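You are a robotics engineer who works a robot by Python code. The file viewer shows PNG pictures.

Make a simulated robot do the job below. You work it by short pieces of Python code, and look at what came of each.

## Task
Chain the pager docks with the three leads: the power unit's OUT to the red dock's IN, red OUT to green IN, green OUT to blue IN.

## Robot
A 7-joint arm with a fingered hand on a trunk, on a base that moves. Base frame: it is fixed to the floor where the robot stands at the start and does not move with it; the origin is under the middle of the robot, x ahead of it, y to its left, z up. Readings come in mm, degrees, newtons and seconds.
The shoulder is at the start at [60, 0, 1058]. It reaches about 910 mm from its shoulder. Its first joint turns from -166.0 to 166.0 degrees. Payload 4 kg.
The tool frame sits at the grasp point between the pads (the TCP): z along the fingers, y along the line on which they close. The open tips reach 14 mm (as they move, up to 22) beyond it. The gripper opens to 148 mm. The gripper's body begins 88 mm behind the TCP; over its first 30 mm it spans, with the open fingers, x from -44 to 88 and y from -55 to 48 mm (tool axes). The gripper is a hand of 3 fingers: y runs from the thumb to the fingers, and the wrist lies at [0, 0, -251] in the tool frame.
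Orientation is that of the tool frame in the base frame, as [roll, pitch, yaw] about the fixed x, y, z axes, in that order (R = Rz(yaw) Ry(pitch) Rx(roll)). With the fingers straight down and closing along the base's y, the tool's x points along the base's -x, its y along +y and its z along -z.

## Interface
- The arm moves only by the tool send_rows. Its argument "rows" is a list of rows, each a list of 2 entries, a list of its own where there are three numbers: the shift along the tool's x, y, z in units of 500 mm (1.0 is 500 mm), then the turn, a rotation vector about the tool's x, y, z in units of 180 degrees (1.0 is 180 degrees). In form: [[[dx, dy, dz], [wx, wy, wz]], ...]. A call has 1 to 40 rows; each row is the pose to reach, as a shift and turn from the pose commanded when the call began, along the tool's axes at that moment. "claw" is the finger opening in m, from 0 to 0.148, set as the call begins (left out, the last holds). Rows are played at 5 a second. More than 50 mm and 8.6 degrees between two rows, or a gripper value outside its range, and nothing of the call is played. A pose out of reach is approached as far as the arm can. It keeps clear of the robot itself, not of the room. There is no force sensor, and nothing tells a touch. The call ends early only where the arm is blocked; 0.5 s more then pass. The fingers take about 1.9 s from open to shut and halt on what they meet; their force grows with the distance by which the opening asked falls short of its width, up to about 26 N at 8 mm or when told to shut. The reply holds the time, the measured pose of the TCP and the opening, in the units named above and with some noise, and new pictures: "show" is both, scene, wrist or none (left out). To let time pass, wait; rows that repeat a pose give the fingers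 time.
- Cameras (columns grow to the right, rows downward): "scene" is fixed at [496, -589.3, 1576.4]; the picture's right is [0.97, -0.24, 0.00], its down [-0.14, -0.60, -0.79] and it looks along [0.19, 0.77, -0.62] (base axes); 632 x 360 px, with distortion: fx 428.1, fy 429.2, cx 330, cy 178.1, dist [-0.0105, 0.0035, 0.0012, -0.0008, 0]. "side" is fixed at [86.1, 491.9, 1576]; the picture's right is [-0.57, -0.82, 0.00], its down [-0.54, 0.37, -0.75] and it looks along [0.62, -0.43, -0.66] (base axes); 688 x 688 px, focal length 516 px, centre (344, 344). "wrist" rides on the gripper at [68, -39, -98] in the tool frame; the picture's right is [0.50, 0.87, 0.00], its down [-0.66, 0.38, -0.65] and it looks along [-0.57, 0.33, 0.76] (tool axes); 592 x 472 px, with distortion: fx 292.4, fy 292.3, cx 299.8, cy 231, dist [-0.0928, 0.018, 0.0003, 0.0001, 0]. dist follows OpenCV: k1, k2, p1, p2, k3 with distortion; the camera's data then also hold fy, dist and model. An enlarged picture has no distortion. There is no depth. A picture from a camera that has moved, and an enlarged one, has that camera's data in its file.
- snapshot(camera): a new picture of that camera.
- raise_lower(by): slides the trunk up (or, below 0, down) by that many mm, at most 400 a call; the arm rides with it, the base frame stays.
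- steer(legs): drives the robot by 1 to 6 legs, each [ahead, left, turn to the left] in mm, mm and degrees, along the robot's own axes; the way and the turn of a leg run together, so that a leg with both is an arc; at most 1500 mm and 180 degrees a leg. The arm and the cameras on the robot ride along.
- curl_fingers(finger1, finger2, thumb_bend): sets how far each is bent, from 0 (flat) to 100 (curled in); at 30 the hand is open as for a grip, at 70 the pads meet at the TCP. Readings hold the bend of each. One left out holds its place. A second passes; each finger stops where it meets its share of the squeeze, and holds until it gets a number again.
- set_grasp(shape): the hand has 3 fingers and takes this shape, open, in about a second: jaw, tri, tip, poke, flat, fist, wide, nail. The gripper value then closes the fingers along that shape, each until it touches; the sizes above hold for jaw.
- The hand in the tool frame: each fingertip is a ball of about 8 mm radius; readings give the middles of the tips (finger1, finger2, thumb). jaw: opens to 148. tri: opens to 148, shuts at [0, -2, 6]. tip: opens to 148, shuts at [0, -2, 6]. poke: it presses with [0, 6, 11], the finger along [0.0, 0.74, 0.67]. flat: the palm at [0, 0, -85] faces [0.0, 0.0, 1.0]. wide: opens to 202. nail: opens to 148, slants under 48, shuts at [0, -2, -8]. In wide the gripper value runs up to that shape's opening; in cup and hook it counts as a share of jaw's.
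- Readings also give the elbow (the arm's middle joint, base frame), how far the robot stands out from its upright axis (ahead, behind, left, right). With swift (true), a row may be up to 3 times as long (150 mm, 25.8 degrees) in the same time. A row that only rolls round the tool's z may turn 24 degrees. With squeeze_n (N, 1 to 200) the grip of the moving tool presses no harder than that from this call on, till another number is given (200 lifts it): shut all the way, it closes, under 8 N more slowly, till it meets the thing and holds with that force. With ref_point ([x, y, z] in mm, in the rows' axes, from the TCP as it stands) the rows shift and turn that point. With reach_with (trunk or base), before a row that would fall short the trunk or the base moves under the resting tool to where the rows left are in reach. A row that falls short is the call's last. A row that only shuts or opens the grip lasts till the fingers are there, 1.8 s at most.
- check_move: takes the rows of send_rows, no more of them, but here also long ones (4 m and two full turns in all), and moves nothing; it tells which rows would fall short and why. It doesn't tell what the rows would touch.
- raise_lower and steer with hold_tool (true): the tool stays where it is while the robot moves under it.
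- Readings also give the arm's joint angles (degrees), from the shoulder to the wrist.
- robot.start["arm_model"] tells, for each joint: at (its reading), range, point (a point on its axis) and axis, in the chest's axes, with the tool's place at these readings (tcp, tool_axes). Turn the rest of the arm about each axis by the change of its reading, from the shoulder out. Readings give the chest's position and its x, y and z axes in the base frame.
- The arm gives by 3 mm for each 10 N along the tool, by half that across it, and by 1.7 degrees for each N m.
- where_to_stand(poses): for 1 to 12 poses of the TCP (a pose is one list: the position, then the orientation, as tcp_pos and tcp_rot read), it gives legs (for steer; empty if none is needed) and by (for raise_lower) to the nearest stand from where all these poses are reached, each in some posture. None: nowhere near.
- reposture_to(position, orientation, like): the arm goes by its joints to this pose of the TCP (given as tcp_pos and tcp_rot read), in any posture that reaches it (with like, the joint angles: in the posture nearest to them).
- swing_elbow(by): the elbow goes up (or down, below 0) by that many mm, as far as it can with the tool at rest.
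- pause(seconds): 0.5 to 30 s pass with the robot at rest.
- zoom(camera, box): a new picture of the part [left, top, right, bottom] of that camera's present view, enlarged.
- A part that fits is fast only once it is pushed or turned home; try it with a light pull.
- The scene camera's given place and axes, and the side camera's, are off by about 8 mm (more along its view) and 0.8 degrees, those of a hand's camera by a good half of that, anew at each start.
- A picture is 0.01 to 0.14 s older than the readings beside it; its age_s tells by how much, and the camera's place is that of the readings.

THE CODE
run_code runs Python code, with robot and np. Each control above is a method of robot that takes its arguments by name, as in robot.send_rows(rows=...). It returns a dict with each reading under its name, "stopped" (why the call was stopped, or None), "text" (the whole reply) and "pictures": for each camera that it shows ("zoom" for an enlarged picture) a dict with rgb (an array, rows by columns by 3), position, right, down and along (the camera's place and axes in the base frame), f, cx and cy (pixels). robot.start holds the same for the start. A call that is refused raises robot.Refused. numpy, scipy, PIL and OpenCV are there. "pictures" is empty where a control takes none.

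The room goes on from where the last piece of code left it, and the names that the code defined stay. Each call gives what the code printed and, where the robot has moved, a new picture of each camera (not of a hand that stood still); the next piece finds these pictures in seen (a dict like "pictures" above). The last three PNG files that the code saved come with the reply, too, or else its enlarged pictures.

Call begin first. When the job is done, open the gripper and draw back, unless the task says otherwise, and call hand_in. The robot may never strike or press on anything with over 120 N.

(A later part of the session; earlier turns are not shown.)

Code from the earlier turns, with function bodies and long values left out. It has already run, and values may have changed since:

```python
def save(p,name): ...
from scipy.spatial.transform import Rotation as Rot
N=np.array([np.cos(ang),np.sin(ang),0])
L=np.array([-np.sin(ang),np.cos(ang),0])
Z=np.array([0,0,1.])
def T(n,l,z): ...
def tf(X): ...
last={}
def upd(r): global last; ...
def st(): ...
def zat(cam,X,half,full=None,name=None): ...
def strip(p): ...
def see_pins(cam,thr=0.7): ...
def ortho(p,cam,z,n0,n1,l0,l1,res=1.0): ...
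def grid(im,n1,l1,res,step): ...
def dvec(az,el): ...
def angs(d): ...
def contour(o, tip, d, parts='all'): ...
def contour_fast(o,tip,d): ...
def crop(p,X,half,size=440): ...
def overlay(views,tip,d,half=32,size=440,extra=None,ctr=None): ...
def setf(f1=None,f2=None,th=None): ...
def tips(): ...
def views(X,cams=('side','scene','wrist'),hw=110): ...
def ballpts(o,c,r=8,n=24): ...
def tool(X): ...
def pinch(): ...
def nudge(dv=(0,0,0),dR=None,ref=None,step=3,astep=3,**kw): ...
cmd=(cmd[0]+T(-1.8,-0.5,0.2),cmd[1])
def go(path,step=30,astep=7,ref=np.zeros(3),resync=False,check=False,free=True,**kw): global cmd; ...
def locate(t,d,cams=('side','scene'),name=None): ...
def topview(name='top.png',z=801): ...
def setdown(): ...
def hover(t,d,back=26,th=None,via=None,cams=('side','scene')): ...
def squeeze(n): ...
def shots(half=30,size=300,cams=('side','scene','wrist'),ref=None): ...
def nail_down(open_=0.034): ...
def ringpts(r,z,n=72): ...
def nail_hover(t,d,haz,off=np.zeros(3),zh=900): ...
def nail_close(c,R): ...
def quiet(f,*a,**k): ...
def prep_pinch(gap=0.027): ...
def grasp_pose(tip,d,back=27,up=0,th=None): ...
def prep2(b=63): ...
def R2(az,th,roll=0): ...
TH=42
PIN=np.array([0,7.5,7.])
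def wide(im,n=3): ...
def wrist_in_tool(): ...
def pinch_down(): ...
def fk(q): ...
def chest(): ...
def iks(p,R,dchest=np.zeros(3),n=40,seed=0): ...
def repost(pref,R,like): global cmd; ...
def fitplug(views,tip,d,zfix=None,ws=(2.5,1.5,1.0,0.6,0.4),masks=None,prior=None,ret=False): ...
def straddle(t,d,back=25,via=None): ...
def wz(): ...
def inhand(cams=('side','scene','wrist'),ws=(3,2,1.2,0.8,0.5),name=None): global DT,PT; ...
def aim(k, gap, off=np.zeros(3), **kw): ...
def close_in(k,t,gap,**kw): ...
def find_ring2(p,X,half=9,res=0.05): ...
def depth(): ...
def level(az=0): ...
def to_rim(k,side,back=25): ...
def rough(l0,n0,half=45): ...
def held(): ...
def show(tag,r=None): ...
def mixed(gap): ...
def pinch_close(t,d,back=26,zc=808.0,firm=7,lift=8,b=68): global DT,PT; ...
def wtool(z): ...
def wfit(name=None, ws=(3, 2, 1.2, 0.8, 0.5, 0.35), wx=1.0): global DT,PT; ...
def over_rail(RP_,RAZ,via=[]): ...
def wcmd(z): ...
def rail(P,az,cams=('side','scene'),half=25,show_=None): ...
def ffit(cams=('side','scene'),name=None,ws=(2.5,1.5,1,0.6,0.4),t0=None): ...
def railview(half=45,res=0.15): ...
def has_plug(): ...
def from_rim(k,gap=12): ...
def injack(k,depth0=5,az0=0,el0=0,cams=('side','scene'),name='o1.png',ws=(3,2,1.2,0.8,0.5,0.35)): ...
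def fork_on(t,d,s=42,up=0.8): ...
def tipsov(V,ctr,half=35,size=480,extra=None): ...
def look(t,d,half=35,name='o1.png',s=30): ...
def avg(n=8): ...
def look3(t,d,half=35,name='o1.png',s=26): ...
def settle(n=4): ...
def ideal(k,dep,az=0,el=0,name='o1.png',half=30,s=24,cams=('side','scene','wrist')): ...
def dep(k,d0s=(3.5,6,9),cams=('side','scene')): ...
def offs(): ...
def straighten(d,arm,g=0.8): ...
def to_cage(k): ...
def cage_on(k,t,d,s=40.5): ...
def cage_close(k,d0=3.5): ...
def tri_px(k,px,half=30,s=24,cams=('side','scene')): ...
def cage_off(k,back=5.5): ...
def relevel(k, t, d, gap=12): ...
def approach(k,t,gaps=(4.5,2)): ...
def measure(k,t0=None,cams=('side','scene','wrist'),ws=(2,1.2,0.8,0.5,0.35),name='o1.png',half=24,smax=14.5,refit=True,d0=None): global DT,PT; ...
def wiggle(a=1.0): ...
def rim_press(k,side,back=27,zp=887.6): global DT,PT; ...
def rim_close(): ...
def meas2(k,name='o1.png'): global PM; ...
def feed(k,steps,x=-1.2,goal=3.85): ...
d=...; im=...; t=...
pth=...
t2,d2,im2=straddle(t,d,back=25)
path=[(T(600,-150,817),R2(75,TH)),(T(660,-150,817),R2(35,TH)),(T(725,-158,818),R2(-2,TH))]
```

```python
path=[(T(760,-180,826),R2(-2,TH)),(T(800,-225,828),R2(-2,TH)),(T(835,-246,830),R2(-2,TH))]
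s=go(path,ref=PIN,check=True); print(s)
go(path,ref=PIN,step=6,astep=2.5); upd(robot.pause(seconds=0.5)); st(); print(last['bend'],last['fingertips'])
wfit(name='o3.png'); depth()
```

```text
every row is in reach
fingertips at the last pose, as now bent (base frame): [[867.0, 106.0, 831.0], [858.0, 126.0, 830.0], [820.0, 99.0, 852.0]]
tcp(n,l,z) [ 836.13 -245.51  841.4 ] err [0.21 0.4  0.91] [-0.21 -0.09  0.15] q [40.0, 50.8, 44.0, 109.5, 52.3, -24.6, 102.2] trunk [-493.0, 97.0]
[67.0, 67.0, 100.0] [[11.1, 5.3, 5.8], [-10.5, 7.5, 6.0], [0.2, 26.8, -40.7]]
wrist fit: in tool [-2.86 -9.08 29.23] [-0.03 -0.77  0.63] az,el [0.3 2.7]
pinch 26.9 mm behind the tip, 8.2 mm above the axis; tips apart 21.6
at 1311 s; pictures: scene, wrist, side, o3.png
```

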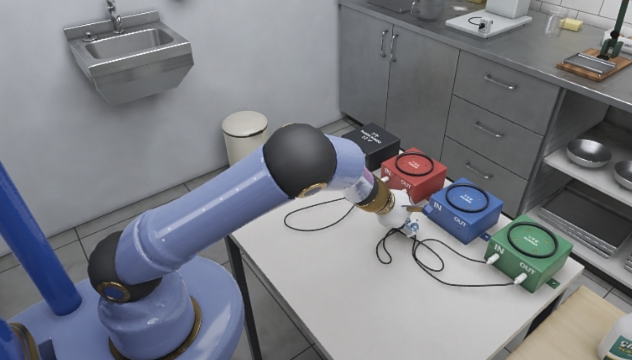

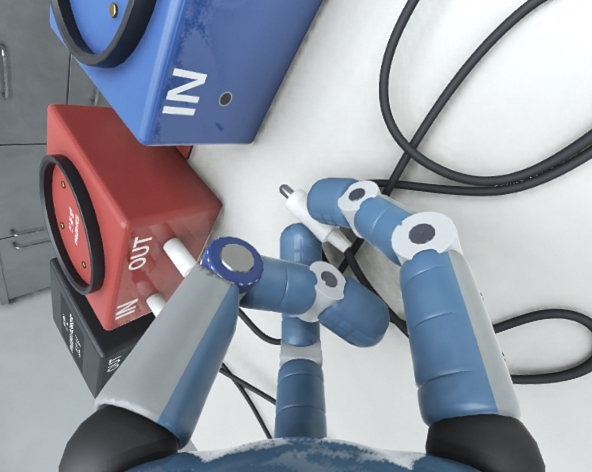

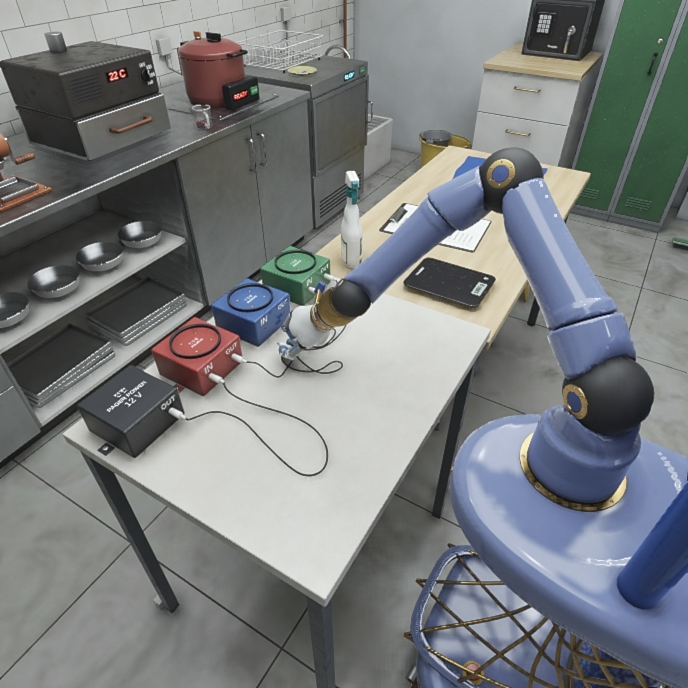

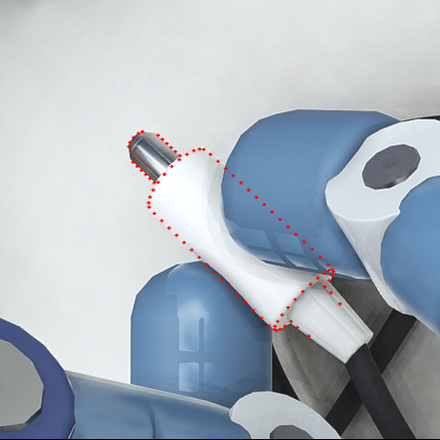

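```python
PT=np.array([-2.2,-9.4,28.0]); DT=np.array([-0.05,-0.755,0.65]); DT/=np.linalg.norm(DT)
ok=rim_press('B',+1,back=27,zp=887.6); print(ok)
```

```text
every row is in reach
fingertips at the last pose, as now bent (base frame): [[994.0, 159.0, 898.0], [985.0, 179.0, 897.0], [946.0, 152.0, 919.0]]
tcp(n,l,z) [ 972.93 -247.31  907.5 ] err [0.01 1.33 0.36] [ 0.02 -0.12 -0.16] q [28.2, 59.9, 45.2, 70.6, 109.1, -30.2, 41.8] trunk [-493.0, 97.0]
wrist fit: in tool [-1.98 -9.35 28.26] [-0.05 -0.76  0.64] az,el [-0.   0.4]
pinch 26.5 mm behind the tip, 7.0 mm above the axis; tips apart 21.6
fixed fit [ 994.67 -249.19  890.13] [  0.5 -13.2] minus expected [-3.68 -0.98 -2.53]
axis at the pinch [ 973.25 -249.39  895.16]
tcp(n,l,z) [ 972.97 -247.21  900.1 ] err [0.21 0.46 2.3 ] [0.27 0.11 0.06] q [28.0, 60.7, 45.0, 70.3, 109.0, -29.9, 41.8] trunk [-493.0, 97.0]
[68.0, 68.0, 100.0] [[11.5, 4.1, 4.6], [-11.4, 5.0, 4.9], [-0.5, 26.0, -43.5]]
bend [66.0, 66.0, 100.0] tips [[13.4, 6.8, 5.6], [-13.8, 7.1, 5.0], [-0.3, 28.2, -39.8]]
tcp(n,l,z) [ 972.11 -247.16  897.7 ] err [-0.64  0.51 -0.1 ] [ 0.17  0.12 -0.14] q [27.9, 60.9, 44.9, 70.2, 108.9, -29.9, 41.8] trunk [-493.0, 97.0]
wrist fit: in tool [ -4.08 -11.28  20.25] [-0.22 -0.72  0.66] az,el [ 9.8 -1.6]
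pinch 23.8 mm behind the tip, -1.2 mm above the axis; tips apart 27.2
fixed fit [ 993.36 -244.1   887.03] [11.2 -8.2] minus expected [-1.33  0.63 -2.78]
tips [array([ 970.56, -260.99,  889.13]), array([ 971.35, -233.79,  889.36])] hand az -3.029317935986028
True
at 1324 s; pictures: scene, wrist, side, o1.png
```

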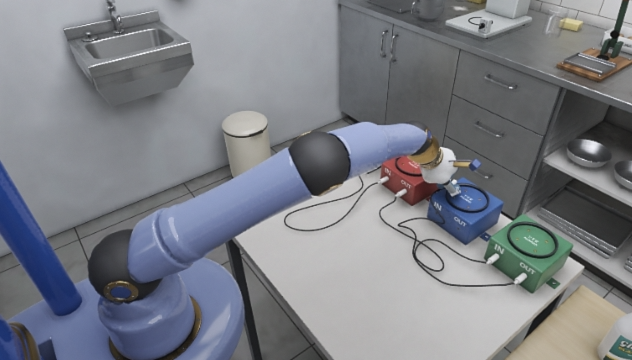

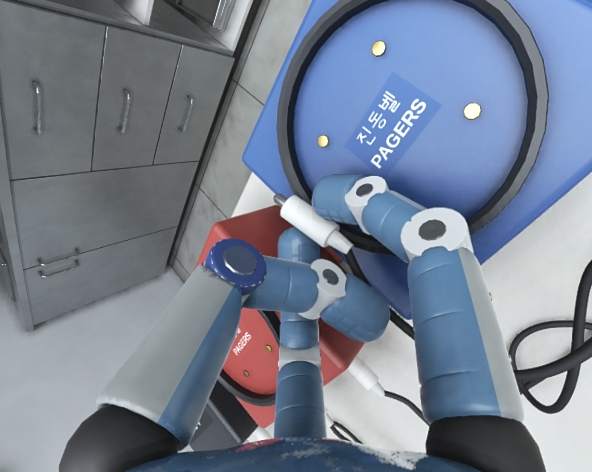

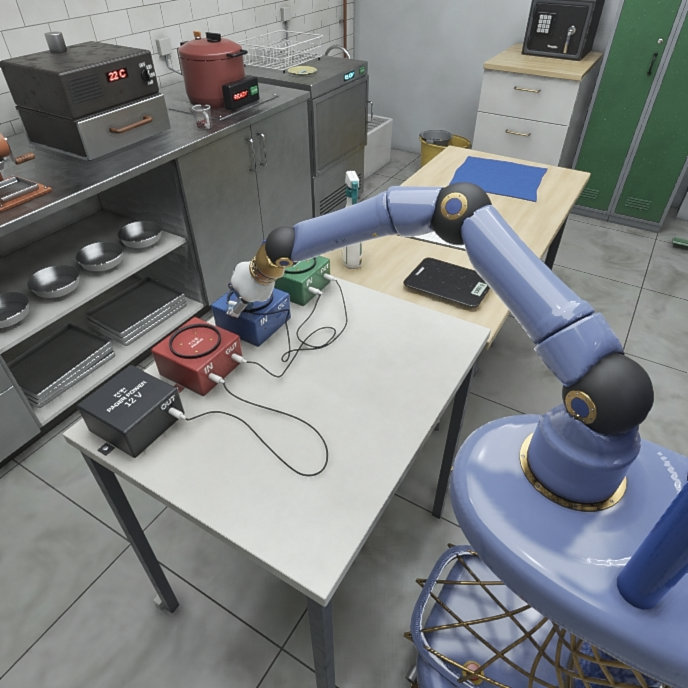

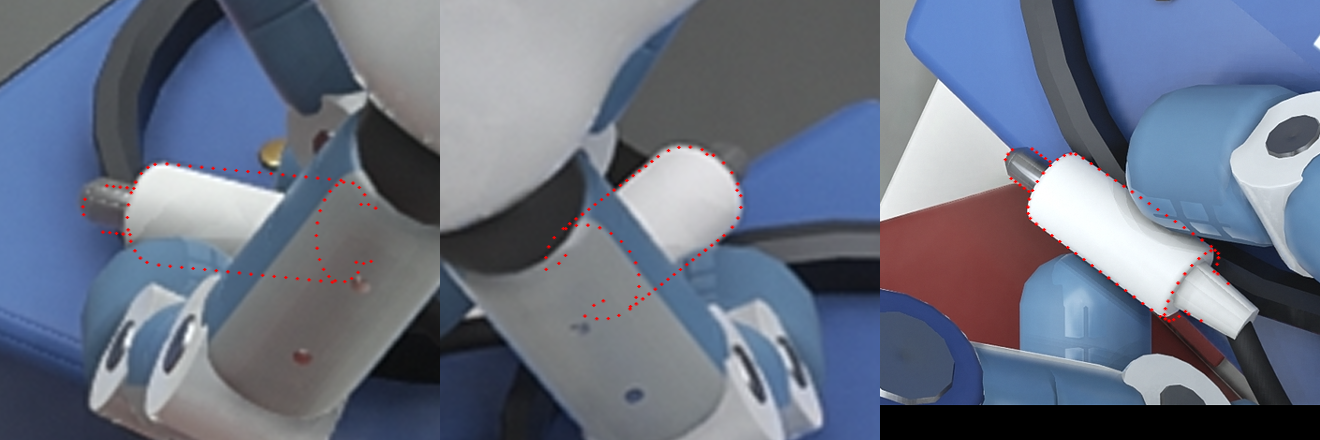

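```python
nudge(N*(-1.0),dR=Rot.from_rotvec(Z*np.radians(6)).as_matrix(),step=1.5,astep=2,free=False); upd(robot.pause(seconds=0.5)); st()
DT=dvec(10,-1.5)@cmd[1]
wfit(name='o2.png'); depth()
rim_close()
wfit(name='o3.png'); depth()
```

```text
tcp(n,l,z) [ 971.67 -247.18  896.9 ] err [-0.09  0.37 -0.9 ] [-0.05  0.23 -0.04] q [31.5, 62.9, 49.7, 70.0, 111.3, -29.7, 31.0] trunk [-493.0, 97.0]
wrist fit: in tool [ -2.69 -12.14  20.71] [-0.16 -0.73  0.67] az,el [12.2 -2. ]
pinch 23.6 mm behind the tip, -1.5 mm above the axis; tips apart 25.8
bend [65.0, 67.0, 100.0] tips [[13.2, 9.4, 7.6], [-11.2, 6.4, 5.9], [0.1, 27.6, -40.9]]
bend [68.0, 65.0, 100.0] tips [[10.7, 4.8, 5.9], [-14.1, 7.8, 7.3], [0.0, 27.5, -40.0]]
bend [71.0, 66.0, 100.0] tips [[6.2, 0.8, 3.1], [-13.8, 8.5, 5.2], [0.3, 28.2, -38.3]]
pinch 24.5 mm behind the tip, 3.7 mm above the axis; tips apart 20.0
tcp(n,l,z) [ 972.88 -247.17  903.6 ] err [ 1.12  0.38 -1.2 ] [-0.05  0.23 -0.04] q [31.6, 62.6, 50.3, 69.7, 111.8, -30.4, 30.4] trunk [-493.0, 97.0]
[71.0, 68.0, 100.0] [[7.3, 2.9, 4.5], [-12.0, 5.7, 5.1], [0.3, 28.2, -38.3]]
wrist fit: in tool [ -4.95 -16.61  17.43] [-0.11 -0.79  0.6 ] az,el [9.3 3.3]
pinch 24.4 mm behind the tip, -2.6 mm above the axis; tips apart 19.3
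wrist fit: in tool [ -4.96 -16.6   17.45] [-0.11 -0.79  0.6 ] az,el [9.3 3.2]
pinch 24.4 mm behind the tip, -2.6 mm above the axis; tips apart 19.3
at 1333 s; pictures: scene, wrist, side, o2.png, o3.png
```

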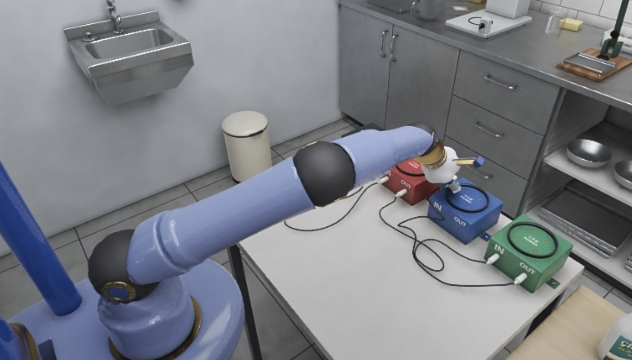

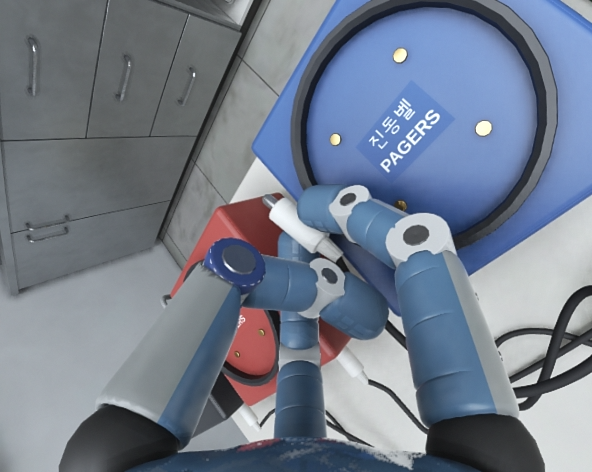

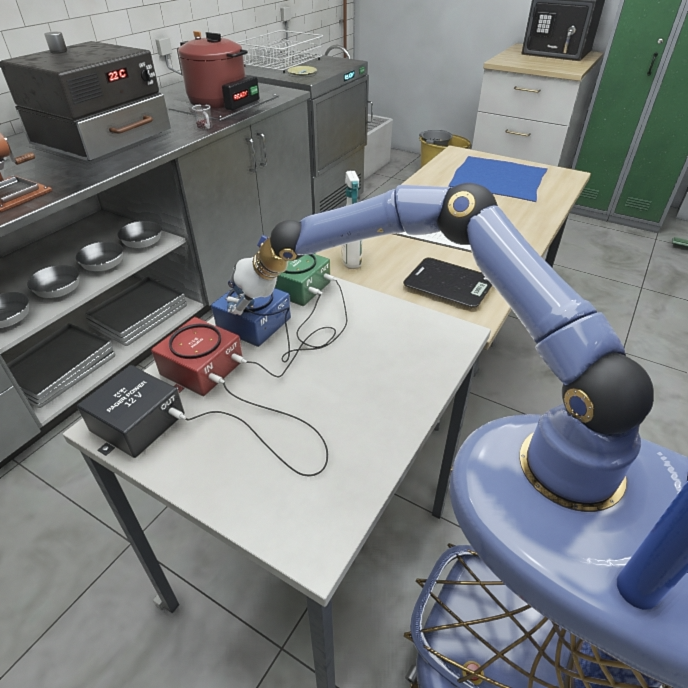

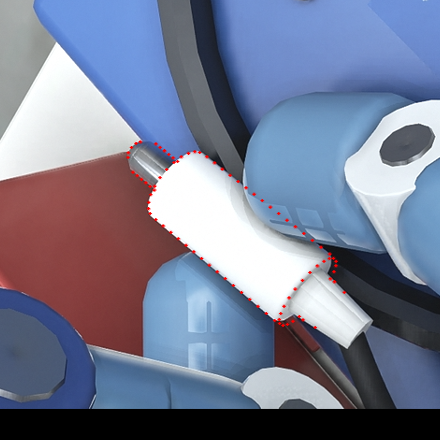

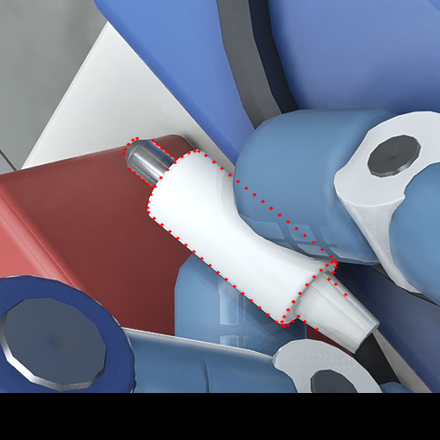

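```python
c=cmd[0]+cmd[1]@PT-(cmd[1]@DT)*20
ims=[]
for cam in ('side','scene','wrist'):
    z=zat(cam,c,90); ims.append(crop(z,c,34,520)['rgb'])
save(np.hstack(ims),'o1.png')
t,d,im=ffit(); save(im,'o2.png')
print([tf(cmd[0]+cmd[1]@np.array(x)) for x in last['fingertips'][:2]], tf(t-d*23))
upd(robot.pause(seconds=0.5)); print(last['bend'],last['fingertips']); st()
```

```text
fixed fit [ 993.64 -242.12  901.7 ] [9.6 2.3] minus expected [-1.78 -0.79 -0.7 ]
[array([ 972.88, -254.81,  899.5 ]), array([ 970.13, -235.63,  897.2 ])] [ 970.98 -245.93  900.78]
[71.0, 68.0, 100.0] [[7.3, 2.9, 4.5], [-12.0, 5.7, 5.1], [0.3, 28.2, -38.3]]
tcp(n,l,z) [ 972.78 -247.13  903.6 ] err [ 1.03  0.42 -1.2 ] [-0.05  0.23 -0.04] q [31.6, 62.6, 50.3, 69.7, 111.8, -30.4, 30.4] trunk [-493.0, 97.0]
at 1333 s; pictures: scene, wrist, side, o1.png, o2.png
```

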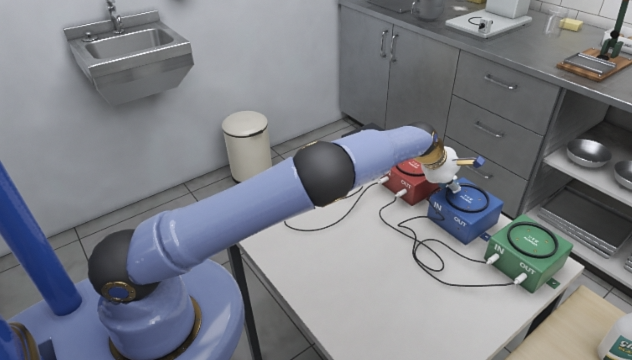

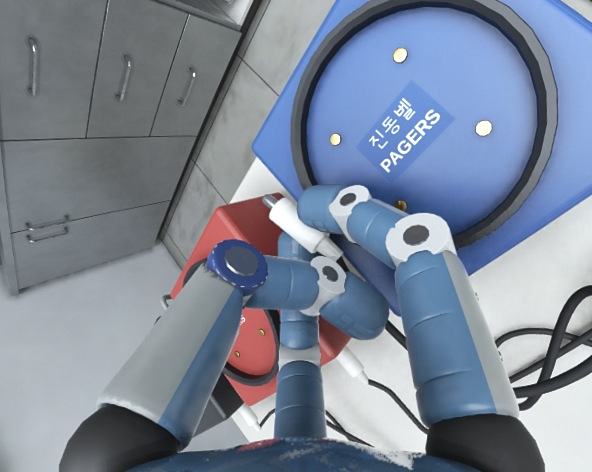

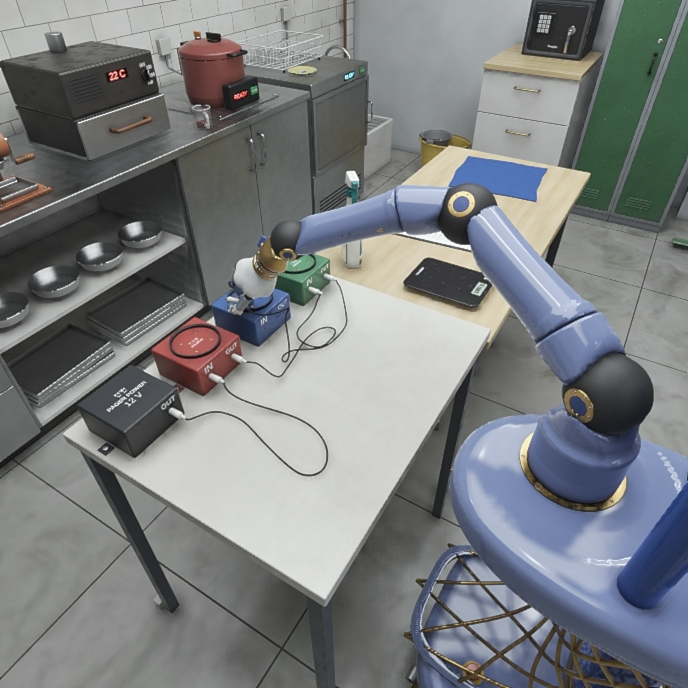

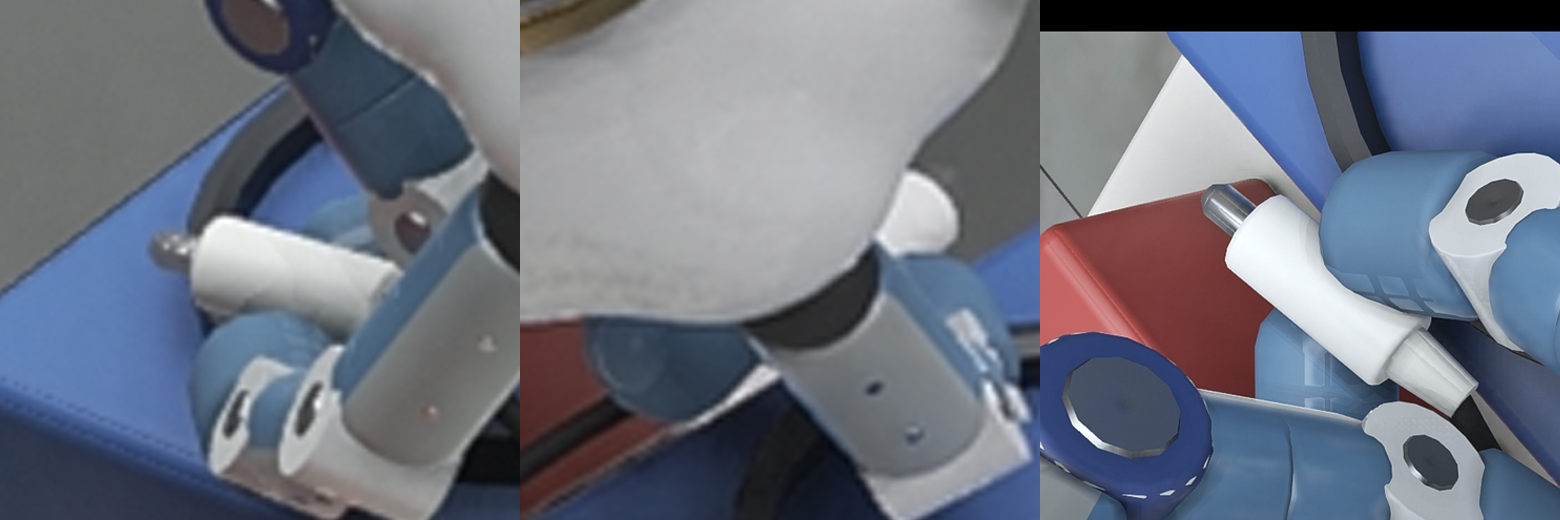

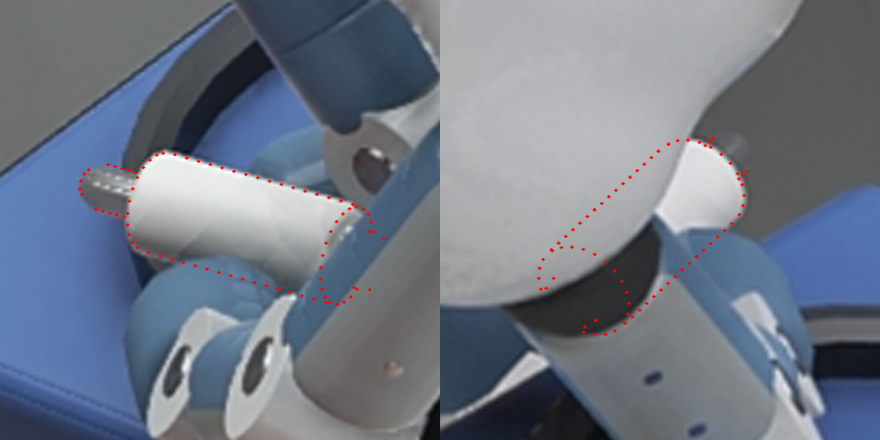

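```python
p=cmd[0]+cmd[1]@PIN; print(tf(p))
R=Rot.from_rotvec(Z*np.radians(-4)).as_matrix()@cmd[1]
q=tf(p); pg=T(q[0]-1.5,-248.4,888.6)
go([(pg+Z*3,R),(pg,R)],ref=PIN,step=2,astep=2,free=False); upd(robot.pause(seconds=0.5)); st()
setf(67.4,67.4); setf(66.8,66.8); setf(66.2,66.2); st()
PT=np.array([-2.7,-12.1,21.5]); DT=dvec(7,-1)@cmd[1]
a=wfit(); depth(); t,d,im=ffit(); save(np.hstack([im,a]),'o1.png')
print([tf(cmd[0]+cmd[1]@np.array(x)) for x in last['fingertips'][:2]], tf(t-d*24))
```

```text
[ 970.64 -247.62  894.6 ]
tcp(n,l,z) [ 968.54 -247.32  897.9 ] err [-1.71  1.09 -0.9 ] [0.07 0.33 0.16] q [29.5, 60.9, 46.3, 71.3, 109.4, -29.2, 38.7] trunk [-493.0, 97.0]
bend [69.0, 66.0, 100.0] tips [[11.0, 5.8, 3.6], [-12.4, 5.4, 5.9], [0.3, 28.2, -38.3]]
bend [68.0, 65.0, 100.0] tips [[12.2, 5.9, 2.8], [-14.1, 9.0, 7.0], [0.0, 28.6, -39.4]]
bend [68.0, 65.0, 100.0] tips [[13.4, 7.1, 2.6], [-13.6, 8.5, 5.6], [-0.3, 28.3, -37.8]]
tcp(n,l,z) [ 968.54 -247.32  897.9 ] err [-1.71  1.09 -0.9 ] [0.07 0.33 0.16] q [29.5, 60.9, 46.3, 71.3, 109.4, -29.2, 38.7] trunk [-493.0, 97.0]
wrist fit: in tool [-7.24 -5.68 19.16] [-0.38 -0.54  0.75] az,el [ 22.2 -13. ]
pinch 21.3 mm behind the tip, -2.0 mm above the axis; tips apart 27.0
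fixed fit [ 984.21 -239.98  886.68] [ 29.  -12.6] minus expected [-2.97  1.48 -1.29]
[array([ 966.35, -261.75,  892.21]), array([ 967.69, -234.77,  888.99])] [ 963.72 -251.32  891.92]
at 1339 s; pictures: scene, wrist, side, o1.png
```

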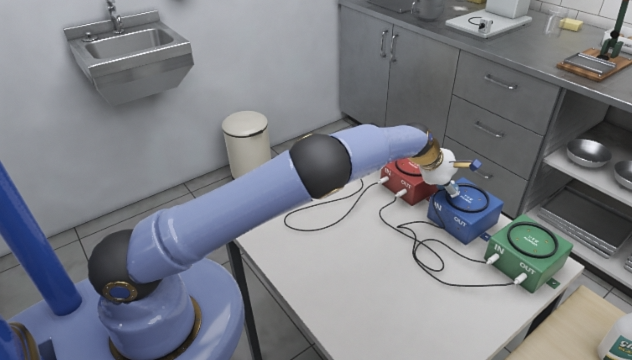

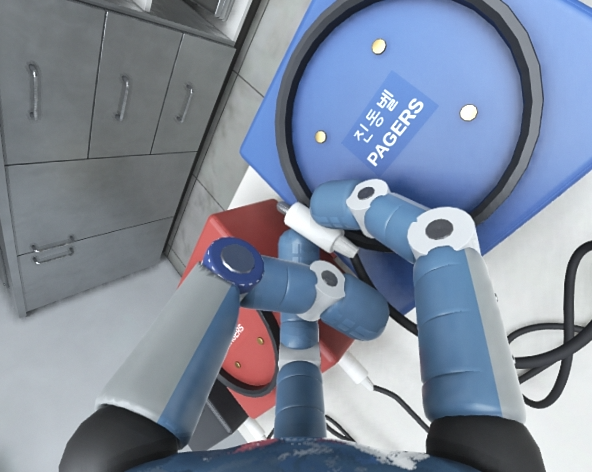

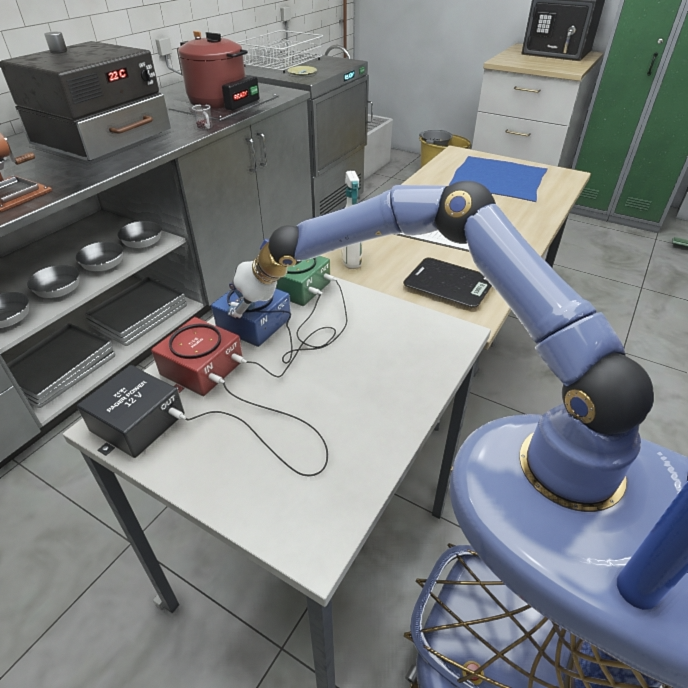

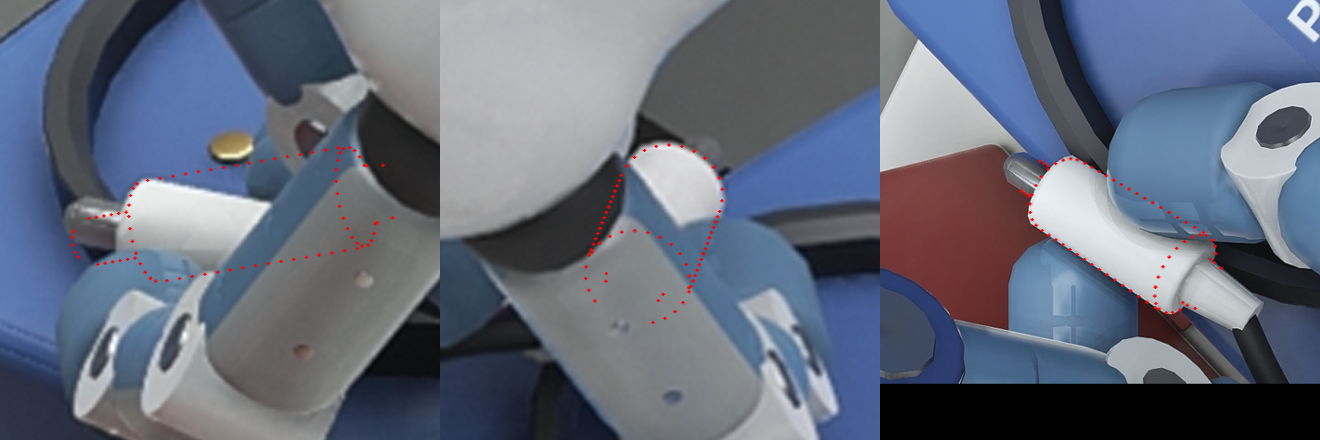

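```python
ims=[]
c0=T(966,-247,888)
V=views(c0,cams=('side','scene','wrist'),hw=90)
front=lambda P,K:((P[0]-P)@dvec(12,0)<20)
for (n0,l0,az) in [(987,-241,12),(987,-239,18),(985,-243,10)]:
    t,d=fitplug(V,T(n0,l0,887.5),dvec(az,-2),ws=(2,1.2,0.8,0.5,0.35),masks=[front,front,None])
    print(tf(t),np.round(angs(d),1),tf(t-d*22)); ims.append(overlay(V,t,d,half=28))
save(np.vstack(ims),'o1.png')
```

```text
[ 987.19 -242.6   887.73] [14.5  0.2] [ 965.89 -248.11  887.66]
[ 987.19 -242.59  887.72] [14.5  0.2] [ 965.89 -248.1   887.66]
[ 987.18 -242.6   887.72] [14.5  0.2] [ 965.88 -248.11  887.66]
at 1339 s; pictures: o1.png
```

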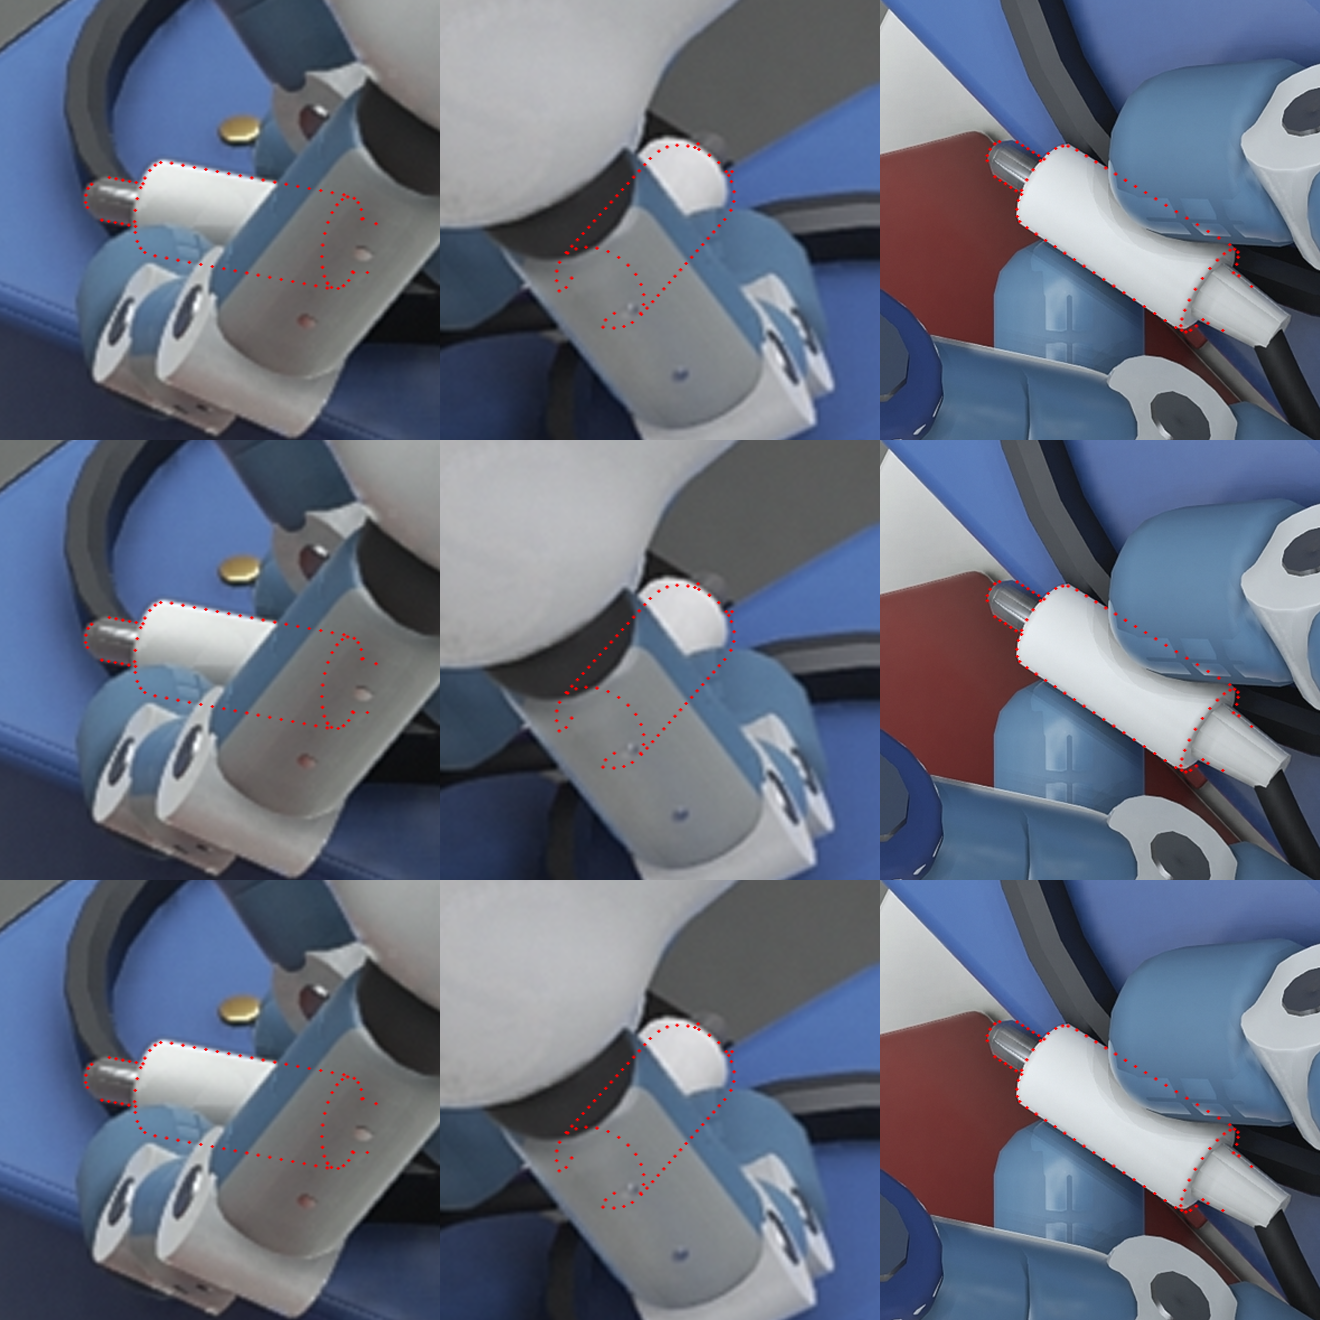

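```python
setf(64.5,64.5)
def rimfit(t,d):
    V=views(t-d*20,cams=('side','scene','wrist'),hw=90)
    front=lambda P,K:((P[0]-P)@d<20)
    t,d=fitplug(V,t,d,ws=(2,1.2,0.8,0.5,0.35),masks=[front,front,None])
    print(tf(t),np.round(angs(d),1),'26 back',tf(t-d*26)); return t,d,overlay(V,t,d,half=28)
t,d,im1=rimfit(t,d)
pg=t-d*26; pg[2]=888.5; R=R2(min(angs(d)[0],14),TH)
print(tf(cmd[0]+cmd[1]@PIN),tf(pg), np.degrees(Rot.from_matrix(R@cmd[1].T).as_rotvec()))
save(im1,'o1.png')
```

```text
bend [64.0, 64.0, 100.0] tips [[19.4, 10.0, 3.5], [-16.3, 8.5, 6.5], [-0.3, 28.3, -37.8]]
[ 987.06 -241.21  887.91] [24.8 -1.4] 26 back [ 963.46 -252.1   888.53]
[ 969.14 -248.4   888.6 ] [ 963.46 -252.1   888.5 ] [ 0.7  -1.07 14.96]
at 1340 s; pictures: scene, wrist, side, o1.png
```

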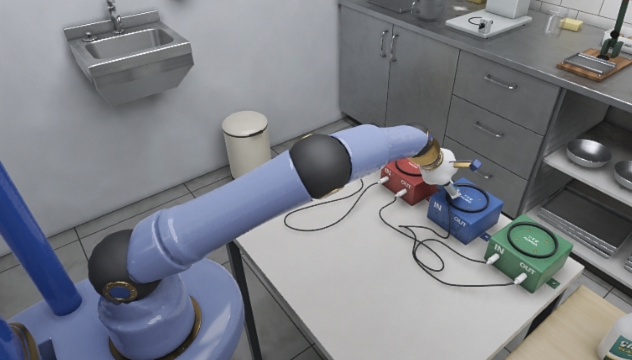

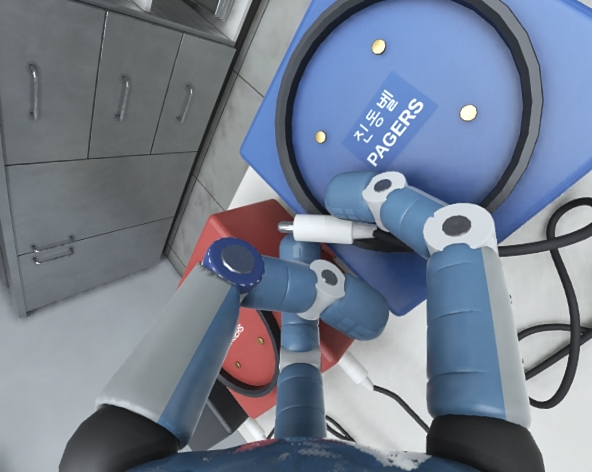

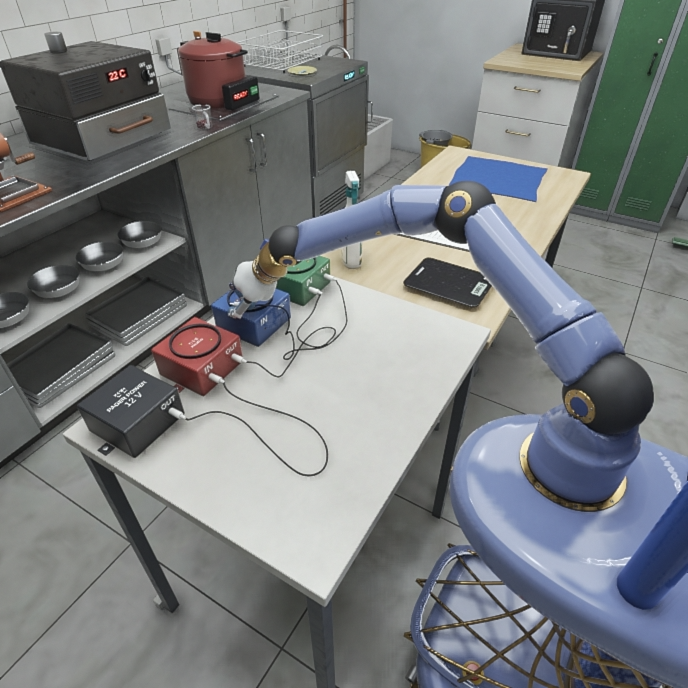

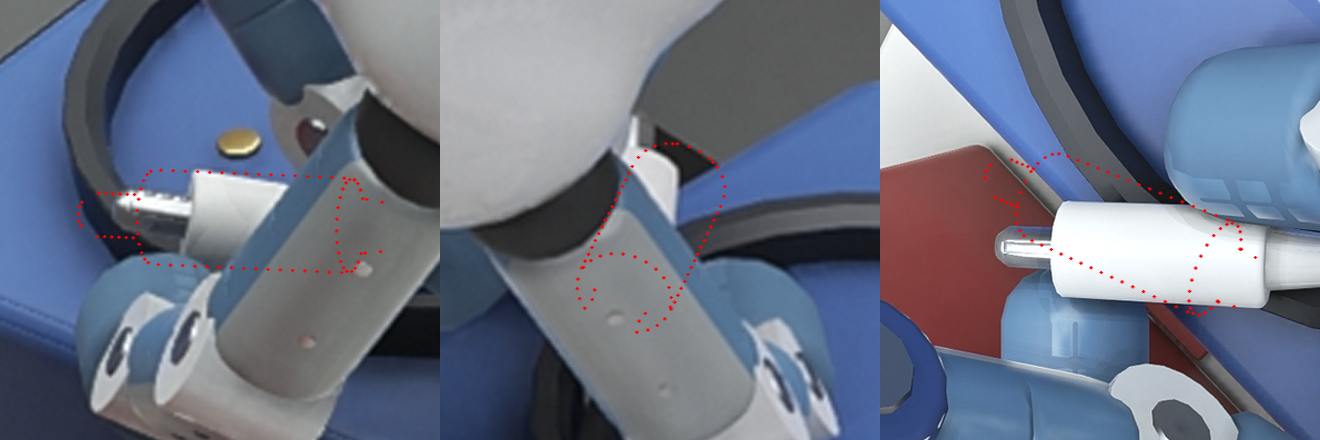

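```python
def tri(cs,px):
    A=np.zeros((3,3)); b=np.zeros(3); rays=[]
    for c,(u,w) in zip(cs,px):
        r=np.array(c['along'])+np.array(c['right'])*(u-c['cx'])/c['f']+np.array(c['down'])*(w-c['cy'])/c['f']; r/=np.linalg.norm(r)
        M=np.eye(3)-np.outer(r,r); A+=M; b+=M@c['position']; rays.append((M,c['position']))
    X=np.linalg.solve(A,b); return X,[round(float(np.linalg.norm(M@(X-o))),2) for M,o in rays]
upd(robot.pause(seconds=1.0))
c0=T(960,-252,888)
V=views(c0,cams=('side','scene','wrist'),hw=110)
CS=[crop(v,c0,45,520) for v in V]
save(np.hstack([c['rgb'] for c in CS]),'o1.png')
for (n0,l0,z0,az,el) in [(978,-240,893,42,12),(976,-238,895,48,18),(980,-241,890,36,8)]:
    d0=dvec(az,el); front=lambda P,K:((P[0]-P)@d0<17)
    try:
        t,d=fitplug([V[0],V[2]],T(n0,l0,z0),d0,ws=(4,3,2,1.2,0.8,0.5,0.35),masks=[front,None])
        print(tf(t),np.round(angs(d),1),tf(t-d*22)); im=overlay(V,t,d,half=30)
    except Exception as e: print(e)
save(im,'o2.png')
```

```text
[ 977.94 -238.36  893.81] [39.3 15.4] [ 961.53 -251.81  887.99]
[ 977.94 -238.36  893.83] [39.3 15.4] [ 961.54 -251.8   887.98]
[ 978.7  -236.95  892.28] [37.8 19.2] [ 962.29 -249.69  885.06]
at 1341 s; pictures: scene, wrist, side, o1.png, o2.png
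```

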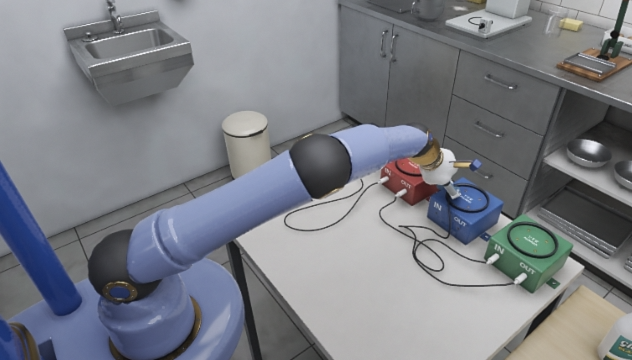

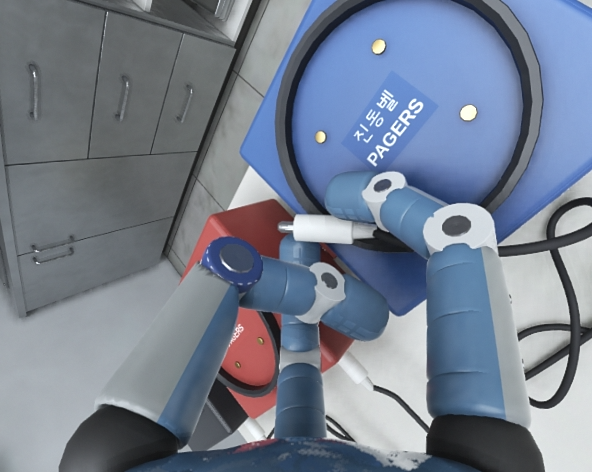

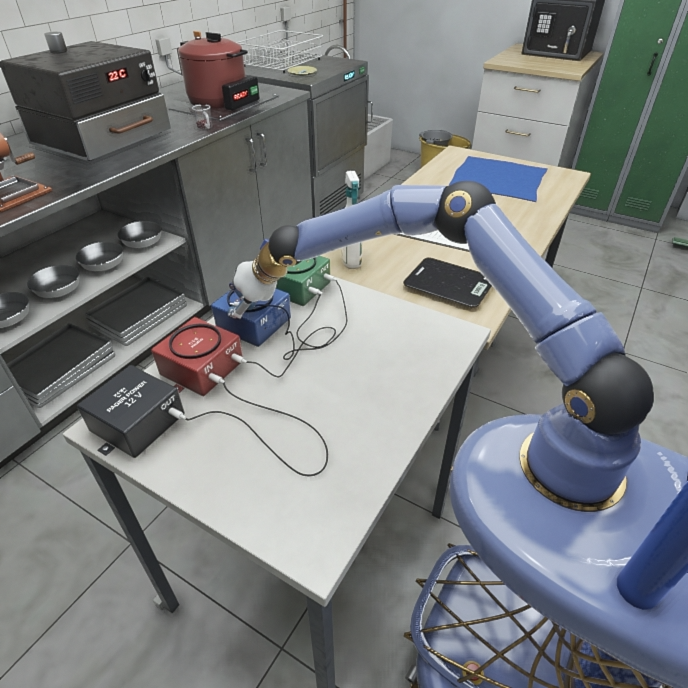

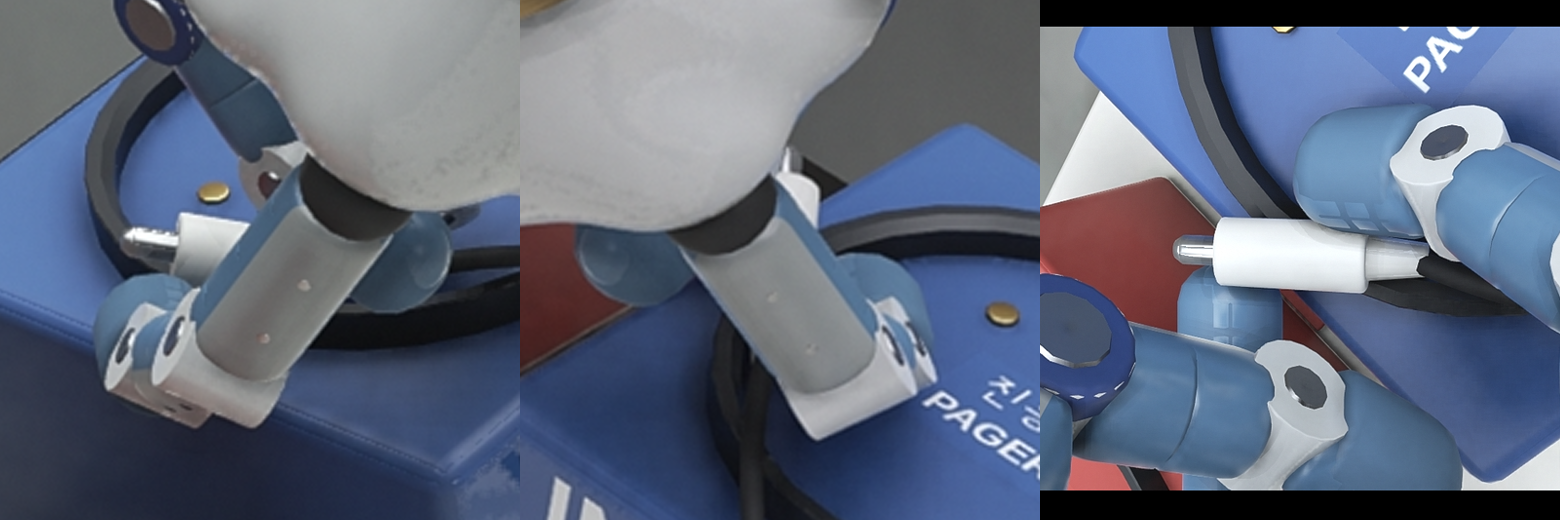

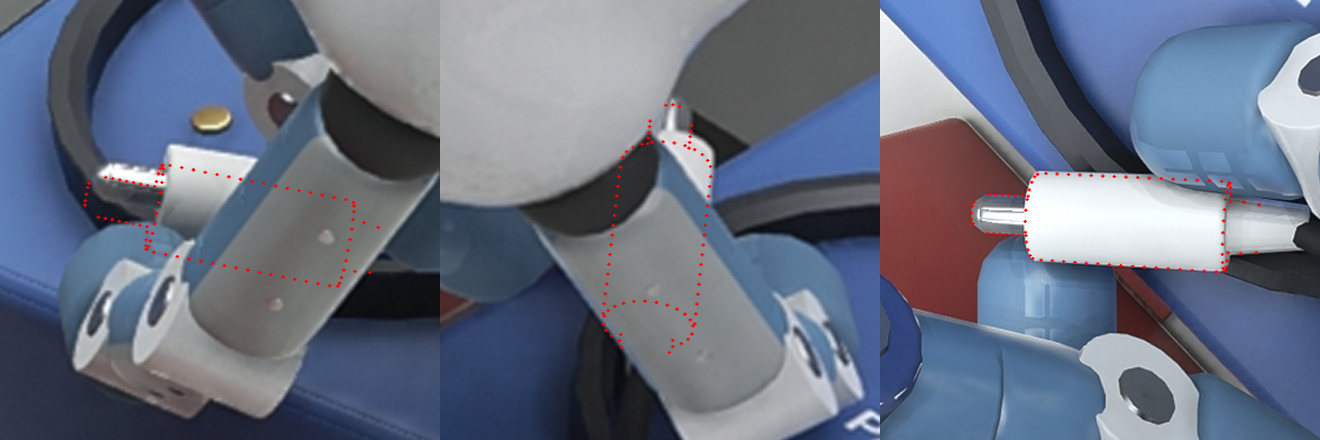

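```python
t=T(977.94,-238.36,893.82); d=dvec(39.3,15.4)
nudge(Z*3+L*1.0,step=1.5,free=False); nudge(Z*27,step=4); upd(robot.pause(seconds=0.5)); st()
quiet(setf,48,48); quiet(settle); quiet(setf,63,63); settle(); squeeze(7)
V=views(t-d*20,cams=('side','scene','wrist'),hw=100)
t,d=fitplug(V,t,d,ws=(4,3,2,1.2,0.8,0.5,0.35))
print(tf(t),np.round(angs(d),1),tf(t-d*22)); save(overlay(V,t,d,half=34),'o1.png')
```

```text
tcp(n,l,z) [ 971.44 -246.21  927.1 ] err [ 0.91  0.95 -1.25] [0.04 0.16 0.11] q [30.4, 59.4, 49.2, 70.0, 112.2, -32.6, 35.2] trunk [-493.0, 97.0]
bend [63.0, 63.0, 100.0] [[18.3, 10.1, 6.1], [-17.9, 10.5, 6.2], [-0.3, 28.3, -37.8]]
[ 971.99 -238.56  889.48] [51.2  6.7] [ 958.31 -255.6   886.9 ]
at 1349 s; pictures: scene, wrist, side, o1.png
```

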